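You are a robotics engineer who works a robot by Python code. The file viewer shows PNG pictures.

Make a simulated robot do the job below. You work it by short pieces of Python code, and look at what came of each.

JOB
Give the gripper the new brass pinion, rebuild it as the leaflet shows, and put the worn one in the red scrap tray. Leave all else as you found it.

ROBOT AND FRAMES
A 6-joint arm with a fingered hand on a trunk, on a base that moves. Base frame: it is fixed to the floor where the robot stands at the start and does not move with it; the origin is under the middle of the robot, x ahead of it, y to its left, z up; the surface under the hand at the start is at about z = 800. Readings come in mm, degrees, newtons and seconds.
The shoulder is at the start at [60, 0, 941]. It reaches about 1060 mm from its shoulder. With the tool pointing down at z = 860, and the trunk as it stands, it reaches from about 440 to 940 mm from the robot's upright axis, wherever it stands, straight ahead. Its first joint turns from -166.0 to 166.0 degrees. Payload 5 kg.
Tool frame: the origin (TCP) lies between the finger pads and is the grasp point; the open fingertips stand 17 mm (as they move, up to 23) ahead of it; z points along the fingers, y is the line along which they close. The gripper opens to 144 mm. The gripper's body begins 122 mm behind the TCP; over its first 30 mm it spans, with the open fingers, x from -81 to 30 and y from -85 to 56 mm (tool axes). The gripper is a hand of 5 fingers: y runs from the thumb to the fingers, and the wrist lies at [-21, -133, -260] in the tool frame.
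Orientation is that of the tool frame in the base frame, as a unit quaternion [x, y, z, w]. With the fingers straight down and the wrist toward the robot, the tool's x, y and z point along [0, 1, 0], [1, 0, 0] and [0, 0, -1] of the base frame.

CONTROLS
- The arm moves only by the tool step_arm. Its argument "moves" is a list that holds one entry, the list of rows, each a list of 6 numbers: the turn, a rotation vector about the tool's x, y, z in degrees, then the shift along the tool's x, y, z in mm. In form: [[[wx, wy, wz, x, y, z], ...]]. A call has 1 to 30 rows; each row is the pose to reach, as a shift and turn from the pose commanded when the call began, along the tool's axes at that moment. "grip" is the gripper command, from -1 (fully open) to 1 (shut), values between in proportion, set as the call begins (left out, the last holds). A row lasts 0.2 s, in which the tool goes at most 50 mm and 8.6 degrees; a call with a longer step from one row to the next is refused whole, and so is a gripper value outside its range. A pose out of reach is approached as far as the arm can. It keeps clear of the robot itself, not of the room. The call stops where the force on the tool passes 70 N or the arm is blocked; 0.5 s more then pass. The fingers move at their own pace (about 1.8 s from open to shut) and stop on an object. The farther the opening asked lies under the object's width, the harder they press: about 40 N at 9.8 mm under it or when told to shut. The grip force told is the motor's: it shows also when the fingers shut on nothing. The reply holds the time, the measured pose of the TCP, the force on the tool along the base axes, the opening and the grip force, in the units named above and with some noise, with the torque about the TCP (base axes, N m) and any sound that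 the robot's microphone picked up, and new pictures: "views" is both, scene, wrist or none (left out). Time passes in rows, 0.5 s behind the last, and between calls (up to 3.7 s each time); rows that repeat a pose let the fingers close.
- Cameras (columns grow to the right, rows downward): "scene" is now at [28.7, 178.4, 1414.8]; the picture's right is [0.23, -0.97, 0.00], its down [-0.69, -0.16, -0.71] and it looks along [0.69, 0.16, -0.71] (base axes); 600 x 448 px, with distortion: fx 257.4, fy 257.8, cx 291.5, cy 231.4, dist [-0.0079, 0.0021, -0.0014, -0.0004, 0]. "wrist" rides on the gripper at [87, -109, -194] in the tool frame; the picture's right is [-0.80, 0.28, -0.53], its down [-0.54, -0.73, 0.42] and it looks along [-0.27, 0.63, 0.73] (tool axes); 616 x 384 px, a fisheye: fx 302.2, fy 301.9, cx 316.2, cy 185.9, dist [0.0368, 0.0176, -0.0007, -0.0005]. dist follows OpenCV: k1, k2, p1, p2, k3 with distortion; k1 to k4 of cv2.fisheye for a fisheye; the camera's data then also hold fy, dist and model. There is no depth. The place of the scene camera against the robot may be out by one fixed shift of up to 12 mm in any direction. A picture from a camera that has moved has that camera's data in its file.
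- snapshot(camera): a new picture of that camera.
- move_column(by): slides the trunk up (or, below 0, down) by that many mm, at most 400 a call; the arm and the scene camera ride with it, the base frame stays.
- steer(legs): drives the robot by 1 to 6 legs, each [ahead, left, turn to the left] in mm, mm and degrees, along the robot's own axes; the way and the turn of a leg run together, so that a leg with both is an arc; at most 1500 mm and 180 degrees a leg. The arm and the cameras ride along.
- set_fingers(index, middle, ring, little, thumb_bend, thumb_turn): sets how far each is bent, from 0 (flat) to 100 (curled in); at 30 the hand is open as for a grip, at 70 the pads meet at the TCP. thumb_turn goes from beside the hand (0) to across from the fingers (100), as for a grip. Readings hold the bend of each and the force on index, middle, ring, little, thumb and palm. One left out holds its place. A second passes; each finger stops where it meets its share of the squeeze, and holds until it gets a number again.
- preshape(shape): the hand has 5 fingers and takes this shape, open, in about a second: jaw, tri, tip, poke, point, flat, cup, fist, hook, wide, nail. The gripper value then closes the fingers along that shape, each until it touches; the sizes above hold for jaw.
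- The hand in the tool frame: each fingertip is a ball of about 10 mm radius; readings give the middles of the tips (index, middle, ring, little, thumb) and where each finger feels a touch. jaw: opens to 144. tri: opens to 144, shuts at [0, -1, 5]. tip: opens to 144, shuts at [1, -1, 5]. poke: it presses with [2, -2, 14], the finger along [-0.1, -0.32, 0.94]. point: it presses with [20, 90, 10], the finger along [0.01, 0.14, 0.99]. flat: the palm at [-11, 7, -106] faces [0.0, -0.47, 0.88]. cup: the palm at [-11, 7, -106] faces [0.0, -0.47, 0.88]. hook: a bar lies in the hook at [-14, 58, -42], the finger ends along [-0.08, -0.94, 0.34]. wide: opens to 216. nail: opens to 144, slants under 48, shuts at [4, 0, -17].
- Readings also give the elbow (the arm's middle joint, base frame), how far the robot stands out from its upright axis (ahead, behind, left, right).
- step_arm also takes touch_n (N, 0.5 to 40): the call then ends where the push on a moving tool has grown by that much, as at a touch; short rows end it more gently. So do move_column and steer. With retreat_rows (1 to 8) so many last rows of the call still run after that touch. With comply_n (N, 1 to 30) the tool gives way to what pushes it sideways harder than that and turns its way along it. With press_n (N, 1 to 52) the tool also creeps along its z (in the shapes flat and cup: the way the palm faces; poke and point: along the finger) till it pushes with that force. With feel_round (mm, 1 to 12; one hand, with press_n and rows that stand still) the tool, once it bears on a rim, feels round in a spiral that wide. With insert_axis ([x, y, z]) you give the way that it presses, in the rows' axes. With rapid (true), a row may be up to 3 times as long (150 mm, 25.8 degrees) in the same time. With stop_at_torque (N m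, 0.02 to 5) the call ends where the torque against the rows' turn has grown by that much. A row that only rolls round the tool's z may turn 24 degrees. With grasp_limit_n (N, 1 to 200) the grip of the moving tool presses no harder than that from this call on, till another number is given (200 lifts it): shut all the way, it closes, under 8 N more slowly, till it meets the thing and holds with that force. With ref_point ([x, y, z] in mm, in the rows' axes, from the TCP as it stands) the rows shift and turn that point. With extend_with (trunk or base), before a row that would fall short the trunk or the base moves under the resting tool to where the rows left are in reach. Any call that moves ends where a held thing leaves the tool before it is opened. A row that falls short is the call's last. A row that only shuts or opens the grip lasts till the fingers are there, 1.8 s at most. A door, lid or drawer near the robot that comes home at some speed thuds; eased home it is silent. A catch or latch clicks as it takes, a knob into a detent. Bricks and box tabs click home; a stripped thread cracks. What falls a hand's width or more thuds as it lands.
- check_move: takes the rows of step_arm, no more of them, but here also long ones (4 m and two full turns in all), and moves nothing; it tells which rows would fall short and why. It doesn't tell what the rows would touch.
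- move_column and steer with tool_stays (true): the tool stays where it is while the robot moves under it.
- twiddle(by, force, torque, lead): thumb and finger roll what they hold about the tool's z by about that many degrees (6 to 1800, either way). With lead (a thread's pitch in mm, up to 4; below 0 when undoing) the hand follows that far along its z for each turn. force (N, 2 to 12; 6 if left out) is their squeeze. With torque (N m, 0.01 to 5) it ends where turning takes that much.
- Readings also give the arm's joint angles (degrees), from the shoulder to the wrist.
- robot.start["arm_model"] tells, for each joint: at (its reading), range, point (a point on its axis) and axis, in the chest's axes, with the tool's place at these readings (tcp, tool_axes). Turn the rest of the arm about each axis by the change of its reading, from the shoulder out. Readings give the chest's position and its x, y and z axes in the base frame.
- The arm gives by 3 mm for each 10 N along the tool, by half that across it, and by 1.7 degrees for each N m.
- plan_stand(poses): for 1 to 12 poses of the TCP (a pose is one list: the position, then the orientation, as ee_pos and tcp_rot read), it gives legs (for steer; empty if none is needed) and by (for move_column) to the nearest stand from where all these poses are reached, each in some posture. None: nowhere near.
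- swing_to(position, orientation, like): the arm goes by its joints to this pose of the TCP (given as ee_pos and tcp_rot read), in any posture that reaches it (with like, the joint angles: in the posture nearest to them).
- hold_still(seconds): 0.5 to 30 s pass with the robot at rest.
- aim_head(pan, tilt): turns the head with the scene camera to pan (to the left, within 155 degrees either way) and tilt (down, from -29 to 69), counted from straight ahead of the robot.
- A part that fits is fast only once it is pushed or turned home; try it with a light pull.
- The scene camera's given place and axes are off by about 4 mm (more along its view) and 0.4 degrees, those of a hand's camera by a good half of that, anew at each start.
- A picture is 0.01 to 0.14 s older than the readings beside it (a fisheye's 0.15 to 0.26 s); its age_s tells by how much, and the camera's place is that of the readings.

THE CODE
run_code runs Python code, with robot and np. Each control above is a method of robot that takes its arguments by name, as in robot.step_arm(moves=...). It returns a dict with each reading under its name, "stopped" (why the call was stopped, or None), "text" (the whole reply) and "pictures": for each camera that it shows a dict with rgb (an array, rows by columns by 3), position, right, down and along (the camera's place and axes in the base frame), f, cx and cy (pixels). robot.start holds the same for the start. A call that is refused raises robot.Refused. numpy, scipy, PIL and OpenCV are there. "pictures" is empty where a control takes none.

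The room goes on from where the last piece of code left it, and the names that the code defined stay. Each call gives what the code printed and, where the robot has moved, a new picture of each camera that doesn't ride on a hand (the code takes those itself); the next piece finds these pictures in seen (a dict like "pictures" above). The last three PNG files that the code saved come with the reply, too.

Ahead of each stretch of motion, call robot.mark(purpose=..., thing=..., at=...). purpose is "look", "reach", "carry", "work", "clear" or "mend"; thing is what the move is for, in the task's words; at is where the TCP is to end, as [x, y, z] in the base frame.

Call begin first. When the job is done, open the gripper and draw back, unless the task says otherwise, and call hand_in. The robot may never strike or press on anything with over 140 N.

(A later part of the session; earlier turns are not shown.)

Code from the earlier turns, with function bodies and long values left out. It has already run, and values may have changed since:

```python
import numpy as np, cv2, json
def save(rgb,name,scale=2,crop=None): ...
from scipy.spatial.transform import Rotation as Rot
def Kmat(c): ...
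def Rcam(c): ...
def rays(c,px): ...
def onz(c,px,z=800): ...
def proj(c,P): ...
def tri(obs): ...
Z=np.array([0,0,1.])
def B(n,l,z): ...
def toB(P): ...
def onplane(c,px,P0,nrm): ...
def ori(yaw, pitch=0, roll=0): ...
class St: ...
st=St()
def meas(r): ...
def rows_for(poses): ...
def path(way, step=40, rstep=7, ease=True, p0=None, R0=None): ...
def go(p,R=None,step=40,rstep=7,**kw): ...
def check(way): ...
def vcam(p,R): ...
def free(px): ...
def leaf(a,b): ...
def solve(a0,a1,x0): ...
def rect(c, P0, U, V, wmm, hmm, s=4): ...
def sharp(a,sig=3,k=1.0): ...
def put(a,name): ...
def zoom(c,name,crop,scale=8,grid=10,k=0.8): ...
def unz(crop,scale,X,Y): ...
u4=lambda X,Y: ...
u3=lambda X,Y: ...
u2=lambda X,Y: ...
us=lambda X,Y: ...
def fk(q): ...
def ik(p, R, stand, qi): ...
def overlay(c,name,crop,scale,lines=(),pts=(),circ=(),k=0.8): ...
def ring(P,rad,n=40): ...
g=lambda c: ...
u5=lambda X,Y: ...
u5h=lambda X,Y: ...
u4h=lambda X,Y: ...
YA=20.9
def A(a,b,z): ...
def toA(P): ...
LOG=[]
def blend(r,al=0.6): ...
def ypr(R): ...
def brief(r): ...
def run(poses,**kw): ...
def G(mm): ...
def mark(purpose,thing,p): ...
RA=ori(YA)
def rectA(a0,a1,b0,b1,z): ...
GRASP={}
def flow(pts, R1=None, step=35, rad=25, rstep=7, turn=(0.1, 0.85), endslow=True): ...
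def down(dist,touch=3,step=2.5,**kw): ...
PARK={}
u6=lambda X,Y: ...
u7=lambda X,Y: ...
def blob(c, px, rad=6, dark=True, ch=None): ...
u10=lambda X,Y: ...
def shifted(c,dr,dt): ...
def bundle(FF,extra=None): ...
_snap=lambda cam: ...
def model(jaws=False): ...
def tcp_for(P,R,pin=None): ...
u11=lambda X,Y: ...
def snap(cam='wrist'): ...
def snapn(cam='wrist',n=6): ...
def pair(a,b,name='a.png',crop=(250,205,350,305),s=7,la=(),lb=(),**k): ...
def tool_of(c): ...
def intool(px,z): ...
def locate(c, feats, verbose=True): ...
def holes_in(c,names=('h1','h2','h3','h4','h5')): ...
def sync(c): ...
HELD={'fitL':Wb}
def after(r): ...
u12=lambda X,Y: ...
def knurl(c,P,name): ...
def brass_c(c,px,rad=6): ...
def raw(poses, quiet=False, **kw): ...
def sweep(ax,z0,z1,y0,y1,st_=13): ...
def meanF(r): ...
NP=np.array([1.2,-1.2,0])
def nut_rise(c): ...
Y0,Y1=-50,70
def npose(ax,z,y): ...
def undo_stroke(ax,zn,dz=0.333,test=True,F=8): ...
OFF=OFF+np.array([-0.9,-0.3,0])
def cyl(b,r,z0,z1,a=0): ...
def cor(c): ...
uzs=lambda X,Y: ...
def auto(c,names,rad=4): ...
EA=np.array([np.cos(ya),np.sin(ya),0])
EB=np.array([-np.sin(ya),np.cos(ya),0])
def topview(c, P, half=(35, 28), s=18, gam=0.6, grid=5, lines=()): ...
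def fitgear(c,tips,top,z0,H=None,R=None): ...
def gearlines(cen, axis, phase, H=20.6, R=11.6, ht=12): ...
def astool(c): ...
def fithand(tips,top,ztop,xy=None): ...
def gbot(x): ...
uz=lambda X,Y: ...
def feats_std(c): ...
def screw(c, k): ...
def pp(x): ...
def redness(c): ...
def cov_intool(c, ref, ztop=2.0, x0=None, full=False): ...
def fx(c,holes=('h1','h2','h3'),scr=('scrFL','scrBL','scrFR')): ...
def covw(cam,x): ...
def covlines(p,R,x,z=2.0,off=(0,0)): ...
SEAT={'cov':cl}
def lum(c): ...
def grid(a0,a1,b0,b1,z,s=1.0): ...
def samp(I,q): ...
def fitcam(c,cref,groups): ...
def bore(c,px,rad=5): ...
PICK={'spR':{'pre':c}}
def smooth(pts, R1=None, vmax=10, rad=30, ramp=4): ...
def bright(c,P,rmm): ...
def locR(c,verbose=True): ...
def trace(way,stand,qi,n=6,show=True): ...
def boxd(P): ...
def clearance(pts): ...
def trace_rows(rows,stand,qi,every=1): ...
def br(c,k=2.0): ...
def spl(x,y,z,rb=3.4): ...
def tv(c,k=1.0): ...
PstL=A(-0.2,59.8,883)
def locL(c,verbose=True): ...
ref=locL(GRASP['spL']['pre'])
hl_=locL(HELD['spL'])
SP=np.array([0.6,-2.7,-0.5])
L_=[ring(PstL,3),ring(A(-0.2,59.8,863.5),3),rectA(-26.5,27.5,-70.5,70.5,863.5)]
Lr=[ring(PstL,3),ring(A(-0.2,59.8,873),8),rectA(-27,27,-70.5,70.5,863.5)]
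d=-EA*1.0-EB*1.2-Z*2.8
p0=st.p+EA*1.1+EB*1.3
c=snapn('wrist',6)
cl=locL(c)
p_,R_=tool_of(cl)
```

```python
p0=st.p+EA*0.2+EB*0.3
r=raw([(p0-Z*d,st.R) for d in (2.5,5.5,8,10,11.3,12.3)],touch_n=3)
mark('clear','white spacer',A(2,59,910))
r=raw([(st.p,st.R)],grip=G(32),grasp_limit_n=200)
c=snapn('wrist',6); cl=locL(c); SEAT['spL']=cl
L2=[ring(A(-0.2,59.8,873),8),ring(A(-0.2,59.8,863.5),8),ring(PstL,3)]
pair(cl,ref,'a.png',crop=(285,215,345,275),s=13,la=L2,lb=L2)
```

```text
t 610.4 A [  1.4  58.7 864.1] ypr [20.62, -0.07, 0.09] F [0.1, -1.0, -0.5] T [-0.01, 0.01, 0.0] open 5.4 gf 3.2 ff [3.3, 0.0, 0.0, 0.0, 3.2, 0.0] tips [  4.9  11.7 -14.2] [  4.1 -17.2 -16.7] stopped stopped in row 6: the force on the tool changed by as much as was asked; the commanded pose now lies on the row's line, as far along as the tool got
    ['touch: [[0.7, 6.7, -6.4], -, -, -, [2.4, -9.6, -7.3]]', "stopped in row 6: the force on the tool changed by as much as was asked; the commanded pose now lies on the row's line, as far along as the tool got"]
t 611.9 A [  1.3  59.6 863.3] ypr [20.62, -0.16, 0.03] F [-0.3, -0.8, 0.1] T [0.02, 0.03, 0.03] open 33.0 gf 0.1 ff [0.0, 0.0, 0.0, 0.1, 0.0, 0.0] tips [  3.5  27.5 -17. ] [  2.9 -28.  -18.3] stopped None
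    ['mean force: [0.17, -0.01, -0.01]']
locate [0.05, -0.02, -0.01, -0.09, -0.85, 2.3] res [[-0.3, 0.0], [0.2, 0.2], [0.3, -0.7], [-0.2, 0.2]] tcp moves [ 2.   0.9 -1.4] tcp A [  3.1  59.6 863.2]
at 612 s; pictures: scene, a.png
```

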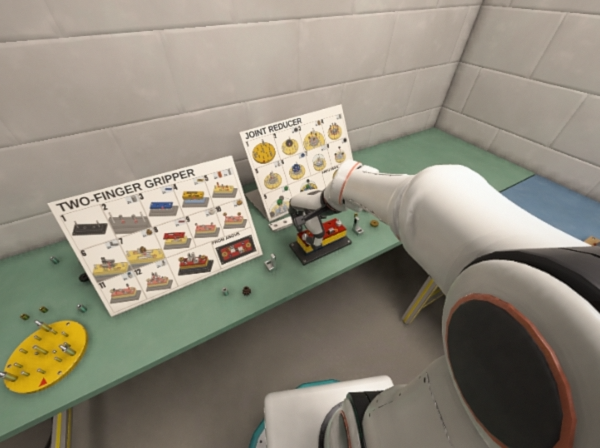

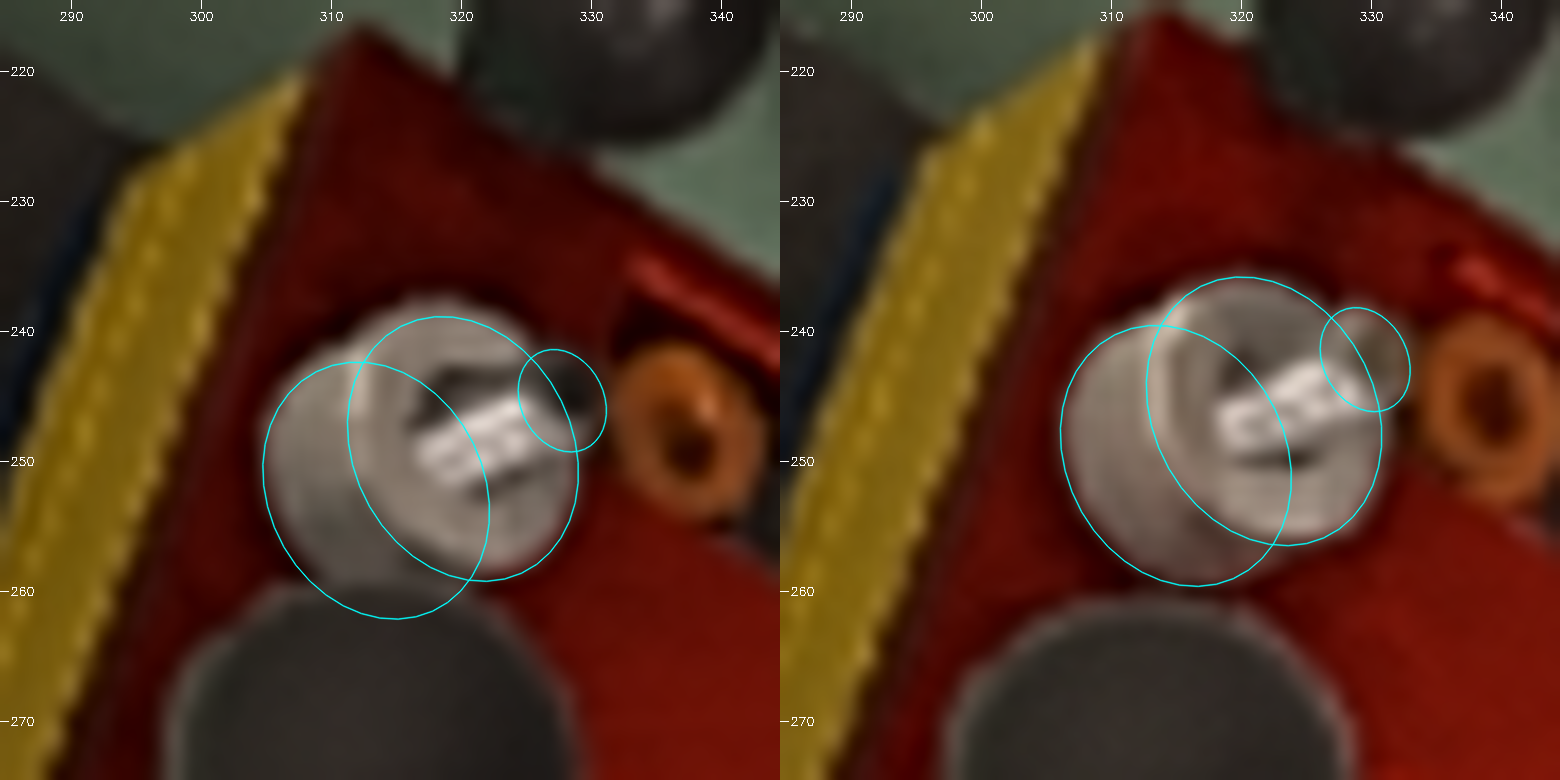

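```python
prev=None
for r_ in LOG:
    if 100<r_['time_s']<352 and r_['shape']=='tip':
        p,R=meas(r_); print(r_['time_s'],toA(p),round(ypr(R)[0]-YA),r_['contact_force'],r_['torque'][2],r_['opening'],r_['grip_force'],(r_['stopped'] or '')[:30],[l for l in r_['text'].split('\n') if l.startswith(('heard','touch'))])
print(NP,OFF,Y0,Y1)
cr=(240,170,400,330)
ims=[GRASP['nutL']['pre'],GRASP['nutL']['img'],HELD['nutL'],PARK['nutL']['img'],PARK['nutL']['free'],PARK['nutR']['free']]
zs=[zoom(x,None,cr,4,20) for x in ims]
put(np.vstack([np.hstack(zs[:3]),np.hstack(zs[3:])]),'a.png')
```

```text
142.9 [  0.4 -60.6 895.5] 60 [0.5, 0.5, 0.4] -0.01 26.7 0.0  []
146.4 [ -1.2 -61.8 890.4] -60 [0.3, 0.8, 0.9] 0.03 33.6 0.1  []
147.7 [ -1.5 -61.8 890.5] -60 [-0.1, 0.3, 0.3] -0.01 19.3 7.9  ['touch: [[1.4, 12.4, 5.4], -, -, -, [-0.6, -15.3, 4.1]]']
150.6 [  2.5 -60.4 891.1] 60 [0.8, 2.8, -0.6] -0.02 18.3 7.9  ['touch: [[1.6, 12.9, 6.0], -, -, -, [0.0, -13.9, 5.4]]']
154.4 [ -2.7 -63.9 889.4] -60 [-1.0, -0.7, 0.6] -0.02 36.4 0.1  []
158.9 [  1.1 -60.6 891.7] 60 [5.1, 1.8, -3.3] -0.02 19.4 8.1  ['touch: [[1.5, 12.5, 7.8], -, -, -, [-1.2, -13.9, 4.3]]']
161.9 [ -1.7 -62.4 891.2] -60 [0.4, 0.2, -0.3] -0.02 38.6 0.0  []
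166.3 [  0.8 -60.9 894.1] 60 [5.0, 0.6, -5.4] 0.0 21.6 7.2  ['touch: [[0.1, 13.0, 5.7], -, -, -, [-2.1, -14.1, 3.1]]']
169.4 [ -2.4 -61.2 891.9] -60 [0.2, -0.1, 0.0] -0.01 39.3 0.0  []
173.9 [  1.2 -61.2 892.2] 60 [6.3, 1.8, -4.3] -0.03 22.8 8.0  ['touch: [[0.9, 13.9, 6.2], -, -, -, [-1.0, -13.0, 3.4]]']
177.0 [ -3.3 -63.7 892.9] -60 [0.1, -0.7, -0.1] -0.02 35.3 0.0  []
181.3 [ -0.5 -60.  895.6] 60 [5.9, 1.3, -3.8] -0.01 19.8 8.2  ['touch: [[0.3, 14.6, 5.4], -, -, -, [-0.5, -12.7, 4.1]]']
184.4 [ -3.  -61.8 893. ] -60 [-0.6, 1.2, 0.1] 0.03 38.2 0.0  []
188.7 [  2.3 -61.9 892.8] 60 [0.2, 0.3, -4.8] -0.03 22.0 8.4  ['touch: [[1.2, 12.4, 5.9], -, -, -, [0.2, -13.7, 4.4]]']
191.7 [ -3.1 -61.9 893.7] -60 [-0.4, 0.3, -0.7] -0.04 35.8 0.3  []
196.1 [  2.8 -60.9 894.9] 60 [3.9, 1.6, -4.5] 0.02 21.0 8.0  ['touch: [[0.5, 12.4, 6.6], -, -, -, [-1.2, -14.0, 4.0]]']
199.1 [ -3.  -63.4 893.5] -60 [0.6, -0.1, 0.3] 0.01 40.1 0.0  []
203.7 [  2.7 -60.6 894.6] 60 [3.0, -0.9, -2.9] -0.02 24.4 7.7  ['touch: [[0.7, 13.2, 4.8], -, -, -, [-0.1, -13.9, 4.2]]']
206.8 [ -2.8 -61.6 895. ] -60 [-0.5, 0.0, 0.6] 0.03 38.5 0.0  []
211.3 [  2.6 -60.9 894.8] 60 [0.0, 1.3, -2.3] 0.03 21.4 8.2  ['touch: [[1.9, 14.0, 5.5], -, -, -, [2.4, -12.6, 4.3]]']
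214.4 [ -1.7 -62.6 892.9] -60 [0.4, 0.9, -0.1] 0.01 35.0 0.0  []
218.6 [  1.9 -60.5 895.2] 60 [1.7, 0.0, -1.6] -0.02 19.0 8.0  ['touch: [[1.5, 12.1, 5.8], -, -, -, [2.1, -15.2, 5.1]]']
221.7 [ -1.8 -61.4 892.5] -60 [-0.6, 0.6, 0.3] 0.0 39.1 0.0  []
226.0 [  1.6 -60.4 896.4] 60 [0.1, -0.7, -0.7] -0.01 22.6 8.2  ['touch: [[1.3, 13.9, 5.0], -, -, -, [1.9, -12.1, 4.7]]']
227.5 [  2.  -61.1 912.4] 60 [0.0, 1.0, -0.4] 0.03 22.6 8.2  ['touch: [[1.3, 14.1, 4.9], -, -, -, [2.3, -12.7, 4.2]]']
231.2 [ -15.  -210.4  822.2] 0 [0.5, -0.2, -0.4] -0.02 22.6 7.8  ['touch: [[1.6, 14.7, 4.5], -, -, -, [2.1, -12.6, 3.1]]']
232.7 [ -15.5 -212.1  818.6] 0 [-0.4, 0.7, 0.6] 0.0 22.6 7.9 stopped in row 5: the force on ['touch: [[2.1, 13.0, 5.0], -, -, -, [2.9, -15.0, 5.7]]']
234.2 [ -15.8 -212.4  818.9] 0 [0.3, 0.1, 0.1] -0.03 37.5 0.1  []
238.6 [ -0.1  59.2 909.2] -60 [0.7, -0.1, -0.7] 0.06 37.6 0.0  []
239.9 [ -1.3  58.9 888. ] -50 [-0.5, 0.4, -0.3] 0.01 37.5 0.0  []
241.4 [ -1.9  58.8 888.8] -50 [-0.5, -1.1, -0.3] -0.02 21.8 10.2  ['touch: [[1.5, 12.5, 6.2], -, -, -, [0.8, -13.7, 4.1]]']
244.5 [  2.5  59.4 888.6] 70 [2.4, -1.2, -0.2] -0.01 21.5 10.7  ['touch: [[1.5, 12.5, 4.4], -, -, -, [1.9, -14.7, 3.9]]']
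248.6 [ -0.   57.5 888.4] -50 [-0.6, 0.3, 0.6] 0.03 34.5 0.0  ['touch: [[-8.7, 34.7, 12.9], -, -, -, -]']
252.3 [  4.3  59.2 889.2] 70 [-1.7, 1.1, -0.4] -0.01 21.0 3.9  ['touch: [[3.1, 13.0, 6.5], -, -, -, [3.1, -14.8, 3.9]]']
256.2 [ -0.5  59.  889.6] -50 [-1.0, 0.0, 0.2] -0.02 35.0 0.0  []
259.9 [  3.9  60.1 888.3] 70 [-4.0, -1.9, 0.0] -0.02 22.8 8.3  ['touch: [[1.2, 12.1, 6.0], -, -, -, [3.2, -14.7, 4.4]]']
264.4 [ -1.5  57.3 888.3] -50 [-0.7, 0.4, -0.3] 0.01 36.3 0.1  []
268.3 [  3.7  59.9 888.6] 70 [-5.4, 0.3, -0.6] -0.04 22.9 7.8  ['touch: [[0.8, 11.6, 5.2], -, -, -, [1.4, -14.0, 4.6]]']
272.6 [ -0.7  58.9 888.8] -50 [0.1, -0.2, -0.5] 0.0 36.1 0.2  []
276.6 [  3.   59.5 890.4] 70 [-6.4, -1.2, 0.1] -0.02 24.1 7.5  ['touch: [[0.9, 13.4, 5.4], -, -, -, [1.1, -13.4, 3.7]]']
281.0 [ -1.1  59.  890.7] -50 [-0.6, 0.6, 0.2] 0.01 36.0 0.0  []
284.6 [  3.4  60.2 890. ] 70 [-3.0, -1.6, 1.8] -0.02 23.0 7.9  ['touch: [[1.2, 13.0, 5.2], -, -, -, [0.0, -14.0, 3.8]]']
289.4 [ -0.8  57.6 889.4] -50 [0.2, -0.1, -0.3] 0.02 35.6 0.1  []
293.3 [  2.5  61.7 889.9] 70 [-2.9, -1.0, 0.3] -0.02 22.0 8.2  ['touch: [[1.3, 11.4, 5.4], -, -, -, [0.3, -15.1, 3.7]]']
297.2 [  0.4  58.3 890.5] -50 [0.0, -0.3, 0.8] 0.02 35.6 0.1  []
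301.2 [  3.7  59.1 891. ] 70 [-4.1, -1.1, -0.3] -0.03 22.2 8.0  ['touch: [[2.4, 12.2, 5.6], -, -, -, [3.4, -15.2, 5.2]]']
305.5 [  1.5  59.6 890.4] -50 [-1.0, -0.1, 0.3] 0.0 34.8 0.0  []
309.4 [  3.5  59.2 891.5] 70 [-4.4, -1.9, 1.7] -0.01 21.1 7.8  ['touch: [[1.6, 13.1, 5.0], -, -, -, [2.5, -15.0, 4.3]]']
313.7 [ -1.2  59.2 890.1] -50 [0.1, -0.1, -0.5] -0.01 35.2 0.0  []
317.6 [  2.5  59.2 889.6] 70 [-2.9, -1.4, -0.3] -0.05 21.3 8.2  ['touch: [[2.0, 12.8, 5.1], -, -, -, [1.7, -14.1, 4.8]]']
321.6 [ -1.1  57.9 892. ] -50 [-0.7, 0.8, -0.6] 0.0 36.6 0.1  []
326.0 [  3.3  61.1 891.4] 70 [0.3, 0.6, -6.9] -0.04 22.2 8.2  ['touch: [[2.4, 12.2, 5.7], -, -, -, [2.4, -15.0, 3.5]]']
329.1 [ -1.1  59.3 891.2] -50 [-0.1, -0.3, -0.2] 0.0 38.4 0.1  []
333.5 [  2.6  60.4 892.3] 70 [0.0, 0.0, -4.9] -0.05 23.6 7.7  ['touch: [[2.3, 13.2, 5.6], -, -, -, [1.9, -15.6, 4.6]]']
336.6 [ -1.3  61.2 891.5] -50 [0.4, -0.3, -0.8] 0.02 35.1 0.0  []
340.8 [  1.9  59.  893.3] 70 [0.4, 2.4, -0.5] 0.01 23.3 8.1  ['touch: [[-0.2, 12.0, 6.4], -, -, -, [1.6, -14.9, 4.5]]']
342.6 [  0.8  60.6 912. ] 70 [-0.5, -0.3, -1.4] 0.0 22.6 8.0  ['touch: [[-0.3, 11.9, 5.5], -, -, -, [2.2, -14.6, 3.7]]']
347.8 [ -15.7 -310.4  822.1] 0 [0.2, -0.4, 0.1] 0.01 22.6 8.6  ['touch: [[-0.3, 11.8, 5.4], -, -, -, [0.5, -14.5, 4.3]]']
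349.2 [ -14.5 -309.9  817.7] 0 [0.0, -0.5, 0.1] 0.02 22.3 8.3 stopped in row 4: the force on ['touch: [[0.7, 14.6, 8.4], -, -, -, [0.6, -15.2, 4.2]]']
350.7 [ -15.2 -310.   817.6] 0 [-0.6, 0.5, 0.5] 0.02 34.3 0.0  []
[ 1.2 -1.2  0. ] [ 0.8 -0.4  0. ] -50 70
at 612 s; pictures: a.png
```

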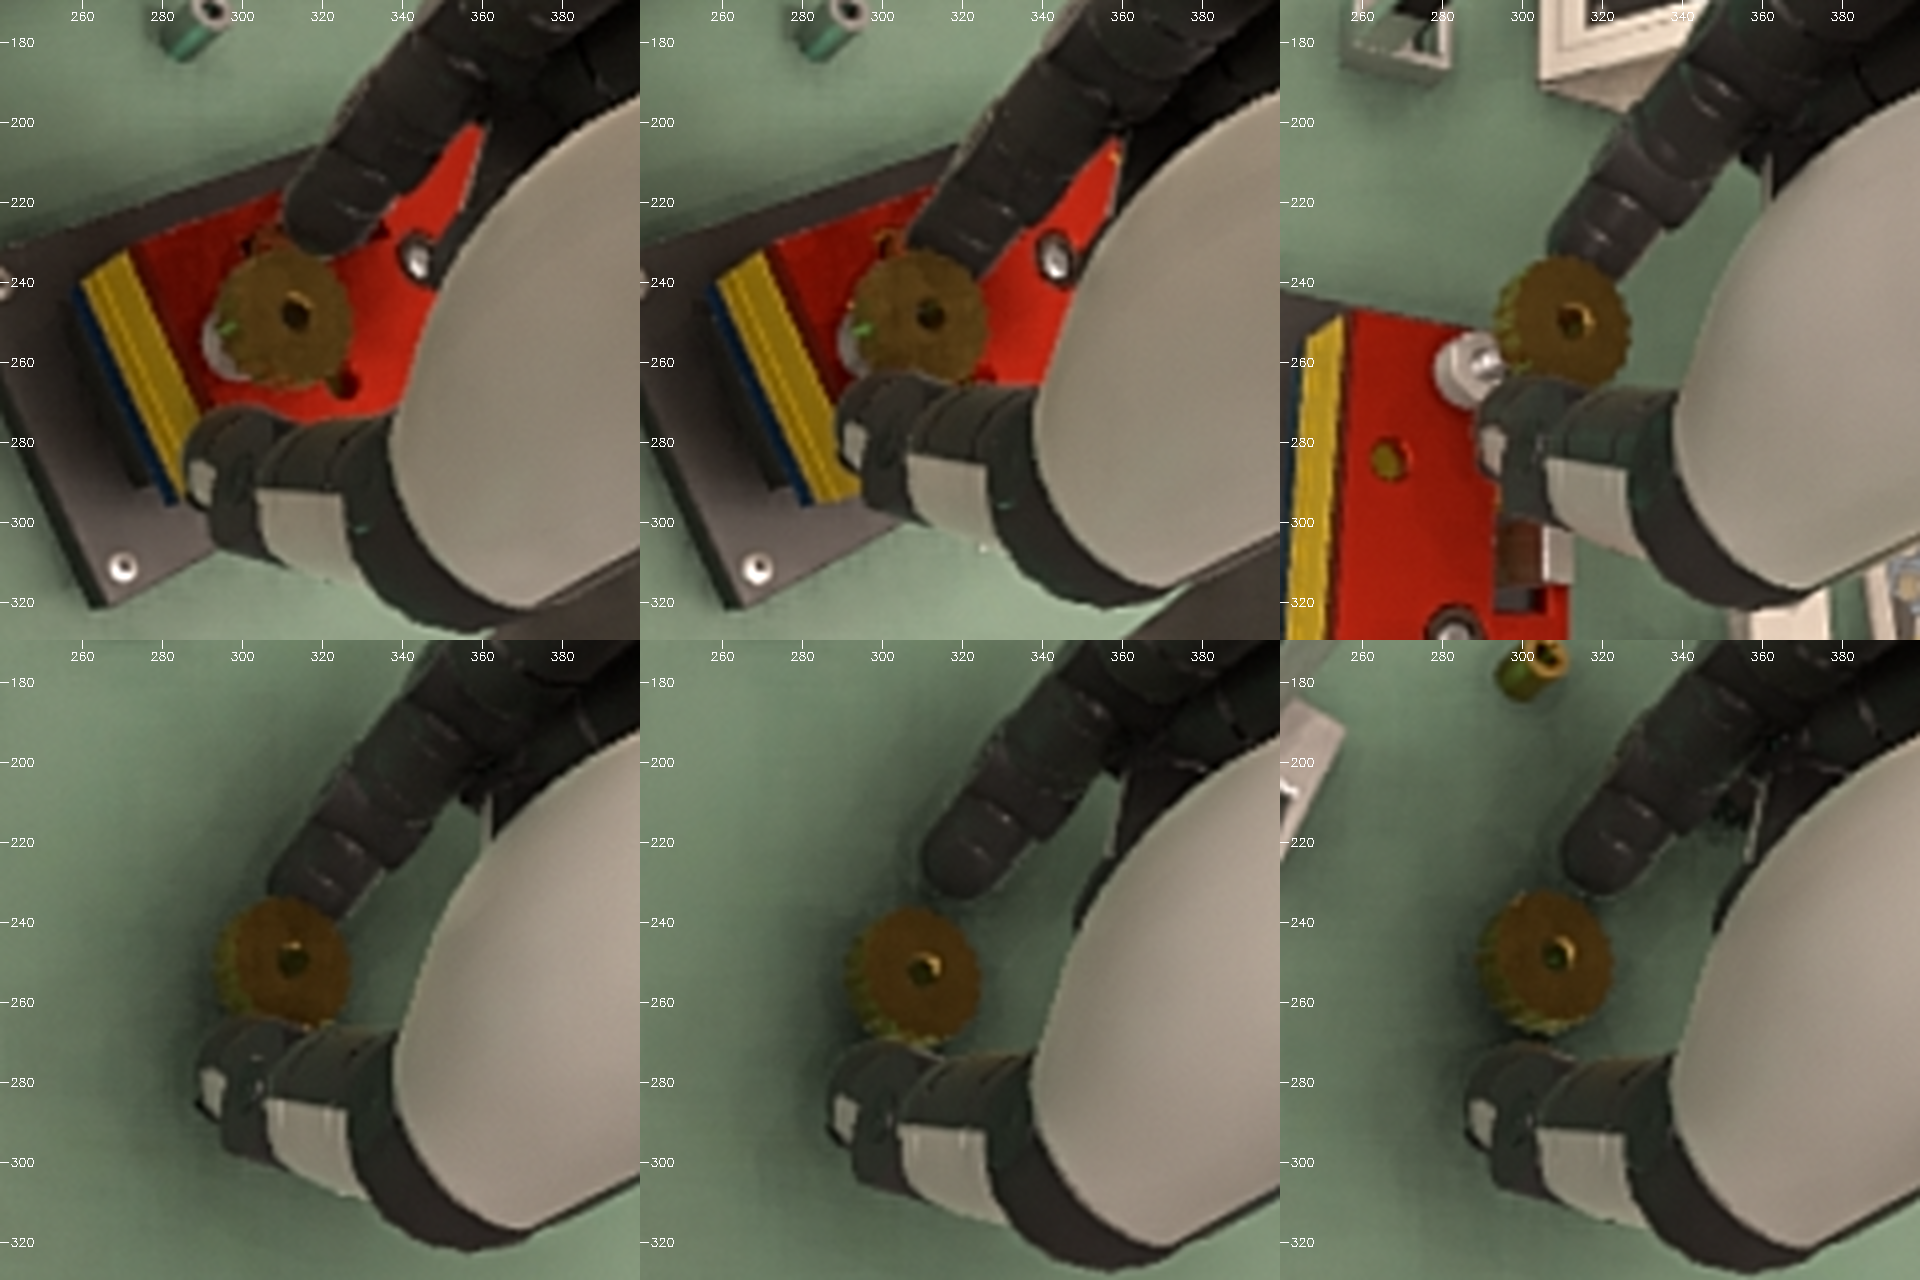

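```python
sync(cl)
PN=A(-15.5,-209.5,817); tg=PN-RA@NP
mark('reach','brass thumb nut',np.r_[tg[:2],818])
r=run(flow([st.p+Z*42,np.r_[tg[:2],905]+EB*50,np.r_[tg[:2],868]],RA,step=40,rad=35))
r=after(robot.preshape(shape='tip'))
r=run([(st.p,RA)]*2+path([(np.r_[tg[:2],836],RA)],step=7),grip=G(40),grasp_limit_n=200)
c=snapn('wrist'); px=blob(c,proj(c,PN)[0],4)[0]; P=onz(c,px,816.7); p_,R_=tool_of(c); print(px,toA(P),toA(p_),R_.T@(P-p_))
put(overlay(c,None,(260,205,350,295),10,[ring(P,13.5),ring(P,3),ring(P-Z*9,13.5)]),'a.png')
```

```text
t 615.0 A [ -16.7 -211.   869. ] ypr [20.94, -0.06, 0.09] F [-0.3, 0.1, -0.7] T [-0.05, 0.0, 0.03] open 32.5 gf 0.0 ff [0.1, 0.0, 0.0, 0.0, 0.0, 0.0] tips [  2.4  26.1 -15.9] [  3.3 -26.6 -18.2] stopped None
t 615.9 A [ -16.7 -210.9  868.8] ypr [20.94, -0.06, 0.09] F [-0.3, 0.2, 0.3] T [-0.01, -0.02, 0.01] open 130.3 gf 0.0 ff [0.0, 0.0, 0.0, 0.0, 0.0, 0.0] tips [ 0.  80.2  3.7] [  0.4 -81.8   3.3] stopped None
t 618.1 A [ -13.8 -208.6  835.8] ypr [20.94, -0.06, 0.09] F [0.2, -0.2, -0.6] T [0.0, 0.01, 0.0] open 42.1 gf 4.2 ff [0.0, 0.0, 0.1, 0.0, 0.0, 0.1] tips [ 1.4 27.   5.3] [  0.7 -30.7   3.8] stopped None
[299.2 257.9] [ -17.4 -207.7  816.7] [ -13.9 -209.   837.2] [ 1.3 -3.4 20.5]
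at 618 s; pictures: scene, a.png
```

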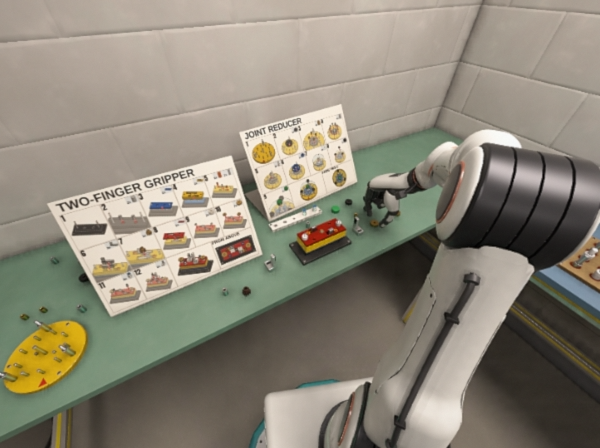

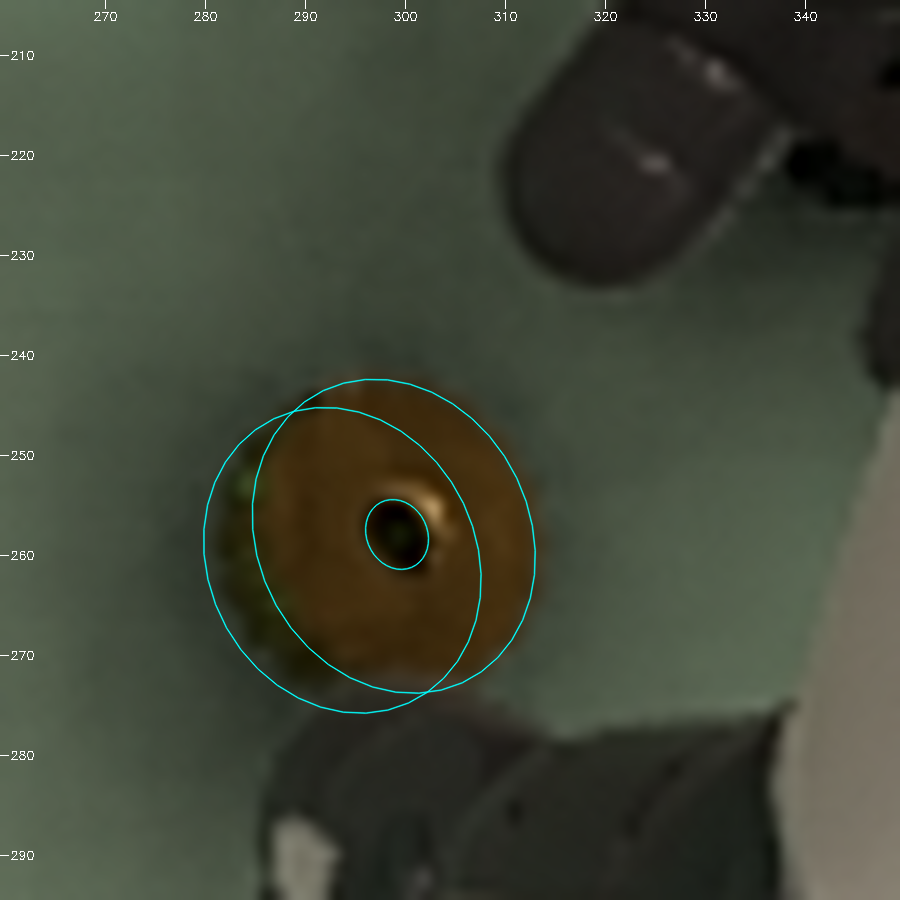

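```python
P=onz(c,(300.2,257.4),816.7); sync(c); st.p[2]-=0.7; tg=P-RA@np.array([1.0,-1.2,0])
r=raw([(np.r_[tg[:2],z],RA) for z in (832,826,821.5,819.3,818.2)],touch_n=2.5)
c=snapn('wrist',4); PICK['nutR']={'pre':c}
r=raw([(st.p,st.R)]*2,grip=1,grasp_limit_n=8)
c=snapn('wrist',4); PICK['nutR']['img']=c
put(np.hstack([zoom(x,None,(280,220,345,285),9) for x in (PICK['nutR']['pre'],c,PARK['nutL']['img'])]),'a.png')
```

```text
t 619.5 A [ -13.5 -209.7  818.4] ypr [20.94, 0.51, 0.07] F [-1.2, 1.1, -0.5] T [-0.03, 0.01, 0.0] open 40.9 gf 0.1 ff [0.0, 0.0, 0.0, 0.1, 0.0, 0.0] tips [-0.4 30.   6. ] [  0.2 -31.4   3.9] stopped None
t 621.0 A [ -13.5 -209.7  818.6] ypr [20.94, 0.51, 0.07] F [0.7, -0.2, 1.0] T [-0.01, -0.01, -0.01] open 22.6 gf 8.1 ff [6.5, 0.0, 0.1, 0.0, 6.3, 0.0] tips [ 1.1 19.9  6. ] [ -0.9 -23.5   3.8] stopped None
    ['mean force: [0.11, 0.05, 0.07]', 'touch: [[-0.4, 11.6, 5.3], -, -, -, [1.9, -15.8, 4.7]]']
at 621 s; pictures: scene, a.png
```

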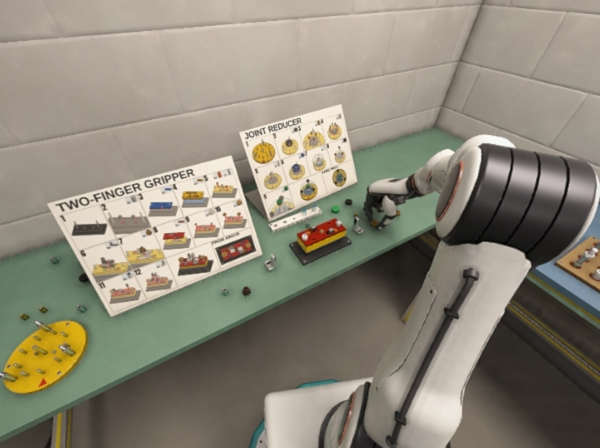

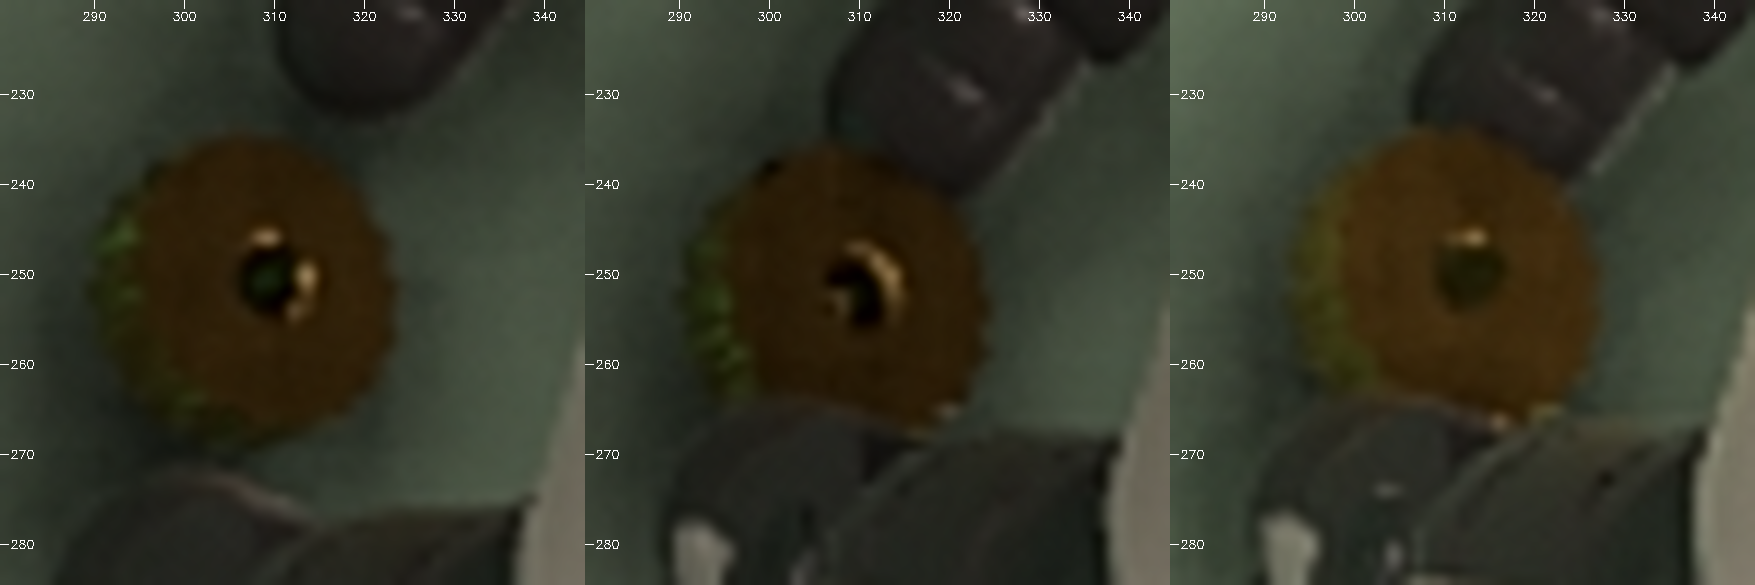

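```python
PstR=A(0.15,-59.8,883); tg=PstR-RA@np.array([1.3,-1.8,0])
mark('carry','brass thumb nut',np.r_[tg[:2],895])
st.p,st.R=tool_of(c)
rows=smooth([st.p+Z*85,np.r_[tg[:2],915]-EB*8,np.r_[tg[:2],904.5]],RA,vmax=25,rad=35,ramp=3); print(len(rows))
r=run(rows)
c=snapn('wrist',10); cl=locR(c); p_,R_=tool_of(cl)
def nutl(x,y,z):
    t=np.linspace(0,2*np.pi,40); cir=lambda r_,zz:np.c_[x+r_*np.cos(t),y+r_*np.sin(t),zz+0*t]
    return [cir(13.6,z),cir(3.4,z),cir(13.6,z+8)]
a1=overlay(cl,None,(265,220,340,290),11,[ring(PstR,3),ring(A(0,-59.8,873),8)])
a2=overlay(tv(c,1.5),None,(265,220,340,290),11,nutl(1.3,-1.8,2.2))
put(np.hstack([a1,a2]),'a.png')
```

```text
13
t 624.7 A [  1.5 -61.8 902.6] ypr [20.78, -0.06, -0.32] F [0.8, -0.2, -1.3] T [0.04, -0.02, 0.01] open 22.8 gf 8.3 ff [7.3, 0.0, 0.1, 0.0, 7.0, 0.1] tips [ 1.1 19.9  6. ] [ -0.9 -23.5   3.8] stopped None
    ['touch: [[0.1, 12.3, 6.0], -, -, -, [2.1, -14.9, 4.1]]']
locate [0.02, -0.11, -0.04, -0.77, -0.3, -0.1] res [[-0.1, 0.1], [-0.0, 0.1], [-0.0, -0.0], [-0.3, -0.0], [0.4, -0.2], [0.3, -0.0], [-0.4, 0.1], [-0.0, -0.1]] tcp moves [-0.5  1.1 -0.4] tcp A [  2.4 -59.9 901.3]
at 625 s; pictures: scene, a.png
```

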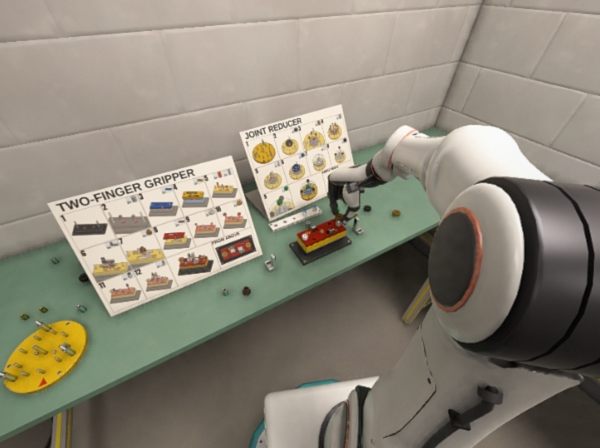

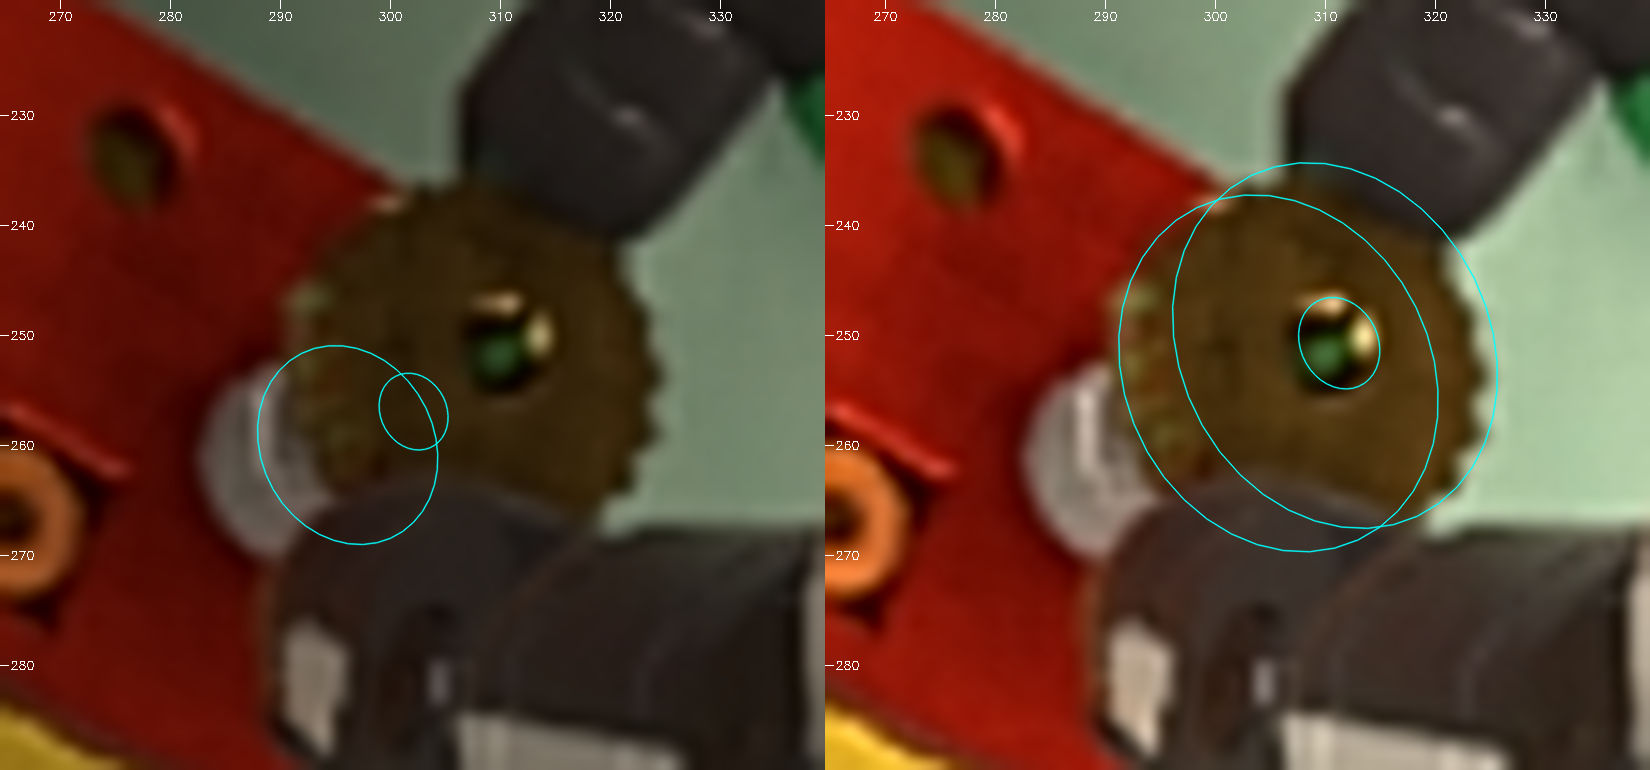

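```python
print(intool((312.3,248.3),0.3),intool((310.2,251.8),3.0))
sync(cl); p0=st.p+EA*0.25-EB*1.1
r=raw([(p0-Z*d,st.R) for d in (0,0.2,1,2,3,4,5,6,7,8)],touch_n=3)
c=snapn('wrist',8); cl=locR(c); p_,R_=tool_of(cl); print('nut top',toA(p_+R_@np.array([1.2,-2.5,3])))
a1=overlay(cl,None,(265,220,340,290),11,[ring(PstR,3),ring(A(0,-59.8,873),8)])
a2=overlay(tv(c,1.5),None,(265,220,340,290),11,nutl(1.2,-2.5,3))
put(np.hstack([a1,a2]),'a.png')
```

```text
[ 2.  -0.5  0.3] [ 1.5 -2.7  3. ]
t 627.4 A [  1.5 -62.3 896.9] ypr [20.78, 0.01, -0.41] F [-0.8, 2.1, 0.8] T [-0.02, -0.03, 0.04] open 22.2 gf 7.9 ff [6.7, 0.0, 0.0, 0.0, 6.4, 0.0] tips [ 1.2 18.6  5.5] [ -0.9 -23.5   3.8] stopped stopped in row 10: the force on the tool changed by as much as was asked; the commanded pose now lies on the row's line, as far along as the tool got
    ['touch: [[2.3, 11.8, 5.9], -, -, -, [1.7, -14.8, 4.8]]', "stopped in row 10: the force on the tool changed by as much as was asked; the commanded pose now lies on the row's line, as far along as the tool got"]
locate [0.02, -0.03, -0.09, -0.5, -0.13, 0.64] res [[-0.1, 0.0], [-0.1, 0.1], [0.1, 0.2], [-0.2, -0.0], [0.4, -0.4], [0.2, 0.2], [-0.2, -0.1], [-0.2, 0.0]] tcp moves [ 0.3  0.5 -0.7] tcp A [  2.8 -62.2 896.4]
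nut top [  0.3 -61.  893.4]
at 627 s; pictures: scene, a.png
```

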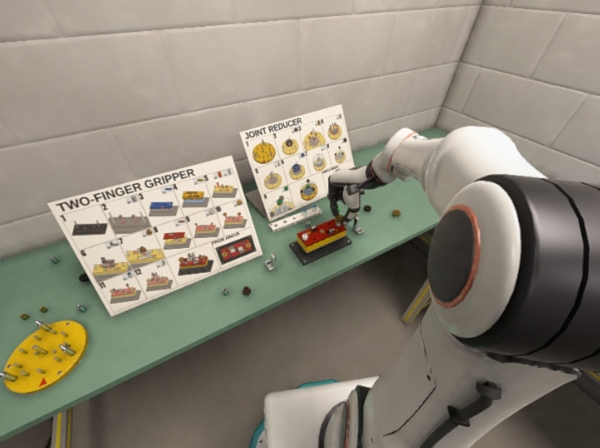

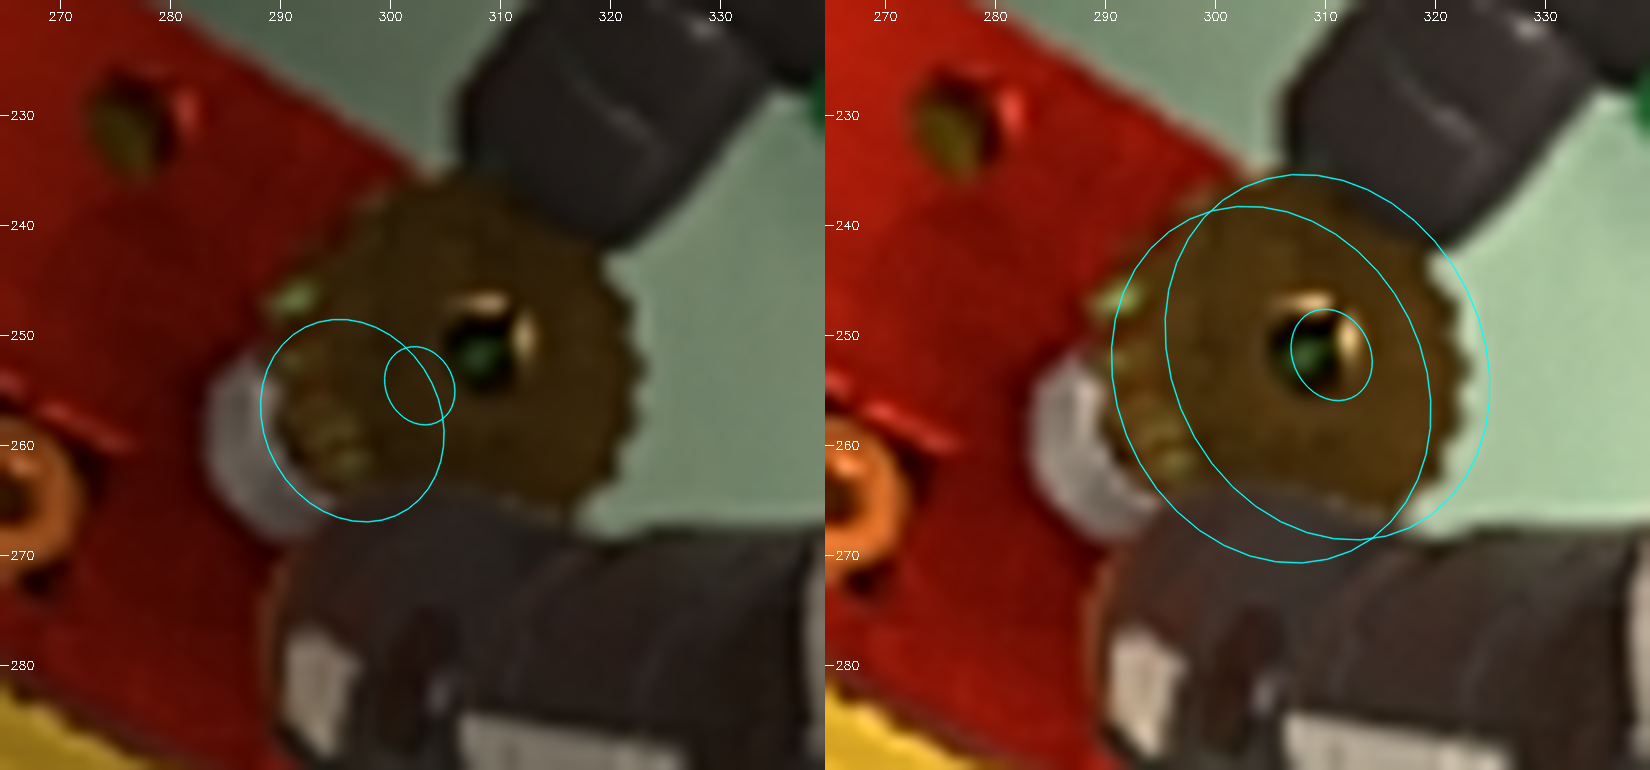

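```python
sync(cl); p0=st.p+EB*1.1
r=run([(p0,st.R)]*4,press_n=3)
c=snapn('wrist',8); cl=locR(c); p_,R_=tool_of(cl)
def nut_top(c,ax,verbose=True):
    # height of the nut's top from its bore on the known axis
    best=None
    px=blob(c,proj(c,np.r_[ax[:2],891.])[0],5)[0]
    zs=np.arange(884,900,0.1); d=[np.linalg.norm(proj(c,np.r_[ax[:2],z])[0]-px) for z in zs]; i=int(np.argmin(d))
    return round(zs[i],1),round(d[i],1),px
print(nut_top(cl,PstR), 'was tight:',nut_top(locR(GRASP['nutR']['pre']),PstR))
def nw(ax,z): return [ring(np.r_[ax[:2],z],13.3),ring(np.r_[ax[:2],z],3.4),ring(np.r_[ax[:2],z-8],13.3),ring(np.r_[ax[:2],873],8)]
rt=locR(GRASP['nutR']['pre'])
put(np.hstack([overlay(br(cl,1.5),None,(265,220,340,290),11,nw(PstR,892.7)),overlay(br(rt,1.5),None,(265,220,340,290),11,nw(PstR,888.2))]),'a.png')
```

```text
t 628.4 A [  1.8 -62.  896.4] ypr [20.78, 0.01, -0.41] F [0.4, 1.6, 2.8] T [-0.02, -0.04, 0.0] open 22.2 gf 8.0 ff [6.9, 0.1, 0.0, 0.0, 7.1, 0.0] tips [ 1.2 18.6  5.5] [ -1.2 -23.7   4.3] stopped None
    ['mean force: [-0.44, 1.05, 2.58]', 'touch: [[0.9, 12.3, 5.8], -, -, -, [0.5, -14.8, 4.2]]']
locate [0.01, -0.03, -0.11, -0.13, -0.34, 0.71] res [[-0.0, 0.0], [-0.2, 0.2], [0.1, 0.2], [-0.3, -0.1], [0.6, -0.3], [0.2, 0.1], [-0.3, -0.1], [-0.0, 0.1]] tcp moves [ 0.6  0.4 -0.4] tcp A [  3.  -61.7 896. ]
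locate [-0.11, -0.04, -0.03, -0.01, -0.14, -1.85] res [[-0.1, -0.0], [0.0, 0.2], [0.1, 0.0], [-0.5, 0.0], [0.2, 0.1], [0.1, -0.2], [0.1, -0.0], [-0.2, -0.1]] tcp moves [-1.5 -0.1  1.2] tcp A [  2.1 -58.8 889.9]
(np.float64(891.3), np.float64(0.1), array([308.6, 252.2])) was tight: (np.float64(887.1), np.float64(0.2), array([313.1, 252.3]))
locate [-0.11, -0.04, -0.03, -0.01, -0.14, -1.85] res [[-0.1, -0.0], [0.0, 0.2], [0.1, 0.0], [-0.5, 0.0], [0.2, 0.1], [0.1, -0.2], [0.1, -0.0], [-0.2, -0.1]] tcp moves [-1.5 -0.1  1.2] tcp A [  2.1 -58.8 889.9]
at 628 s; pictures: scene, a.png
```

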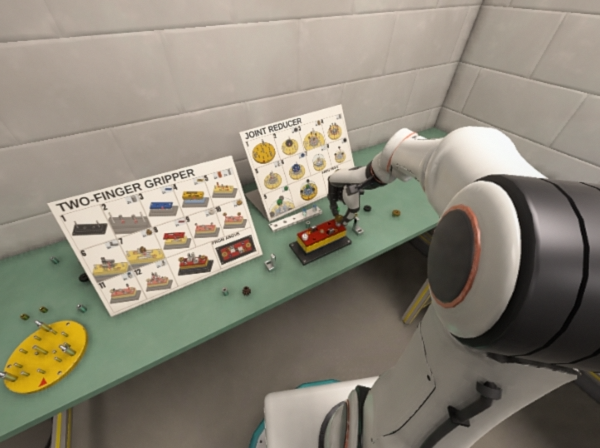

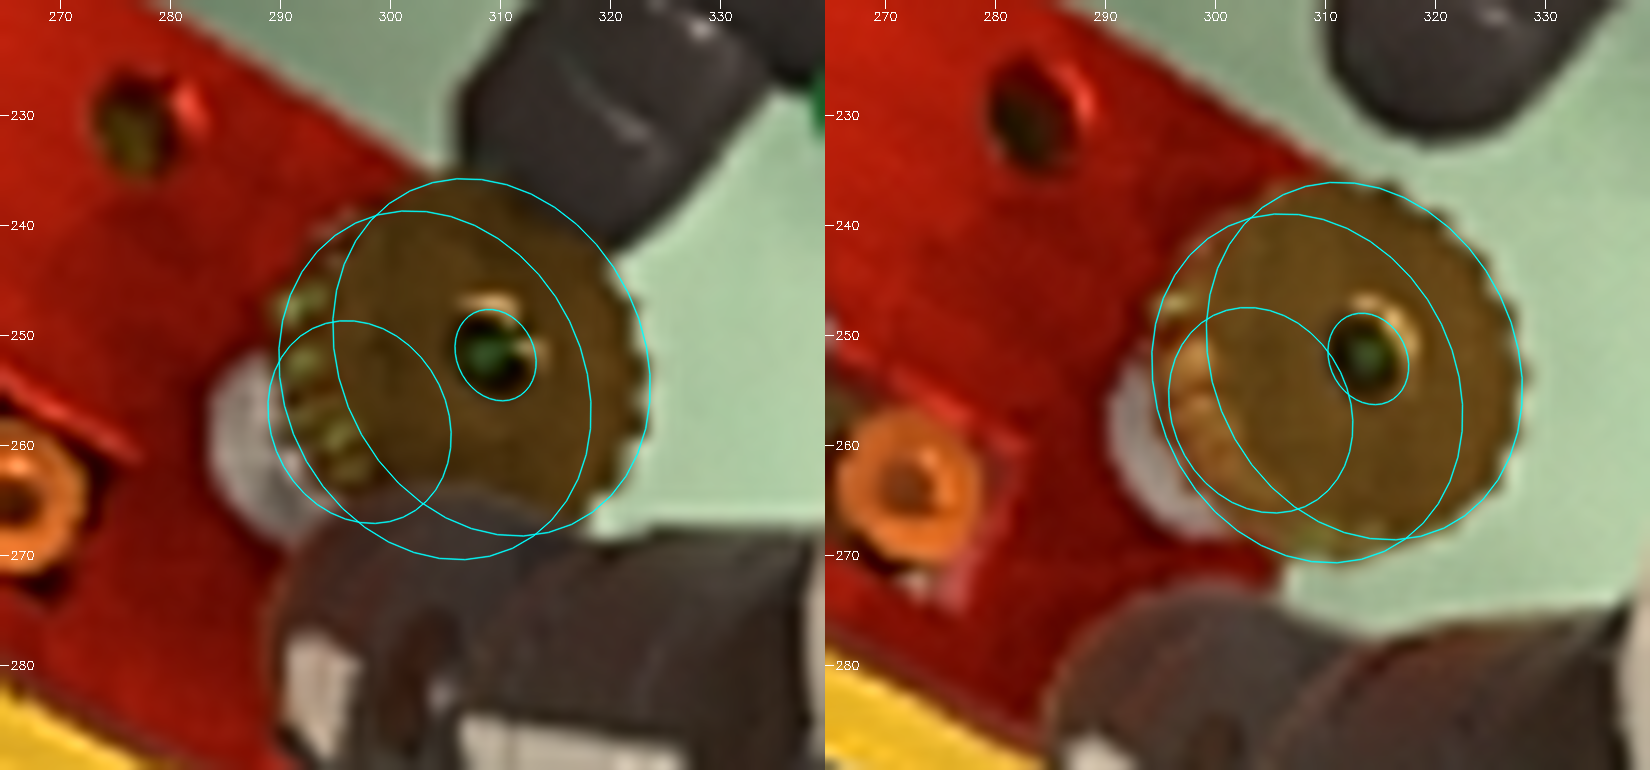

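```python
OFF=np.zeros(3); Y0,Y1=-55,65
sync(cl); ax=PstR.copy(); pin0=st.R.T@(np.r_[ax[:2],st.p[2]]-st.p); print(pin0)
mark('work','brass thumb nut',np.r_[ax[:2],889])
z0=st.p[2]; rows=[]
for y in (-6,-17,-29,-41,-50,-55):
    R=Rot.from_euler('z',y,degrees=True).as_matrix()@st.R; rows.append((np.r_[ax[:2],z0]-R@(pin0*0.8+NP*0.2),R))
r=robot.step_arm(moves=[rows_for(rows)],press_n=3,stop_at_torque=0.12); LOG.append(r); st.last=r; brief(r)
st.p,st.R=rows[-1][0].copy(),rows[-1][1]; st.p[2]=r['ee_pos'][2]-1.0
c=snapn('wrist',4); put(zoom(c,None,(180,130,400,340),4,20),'a.png')
```

```text
[ 1.9 -2.8 -0. ]
t 630.0 A [ -1.5 -63.1 894.6] ypr [-34.05, -0.16, -0.3] F [-3.1, -1.1, 2.1] T [-0.02, 0.03, 0.04] open 22.1 gf 8.0 ff [5.6, 0.0, 0.0, 0.1, 7.8, 0.1] tips [ 1.2 18.6  5.5] [ -1.1 -23.1   4.7] stopped None
    ['touch: [[1.9, 11.5, 5.1], -, -, -, [1.8, -14.9, 5.2]]']
at 630 s; pictures: scene, a.png
```

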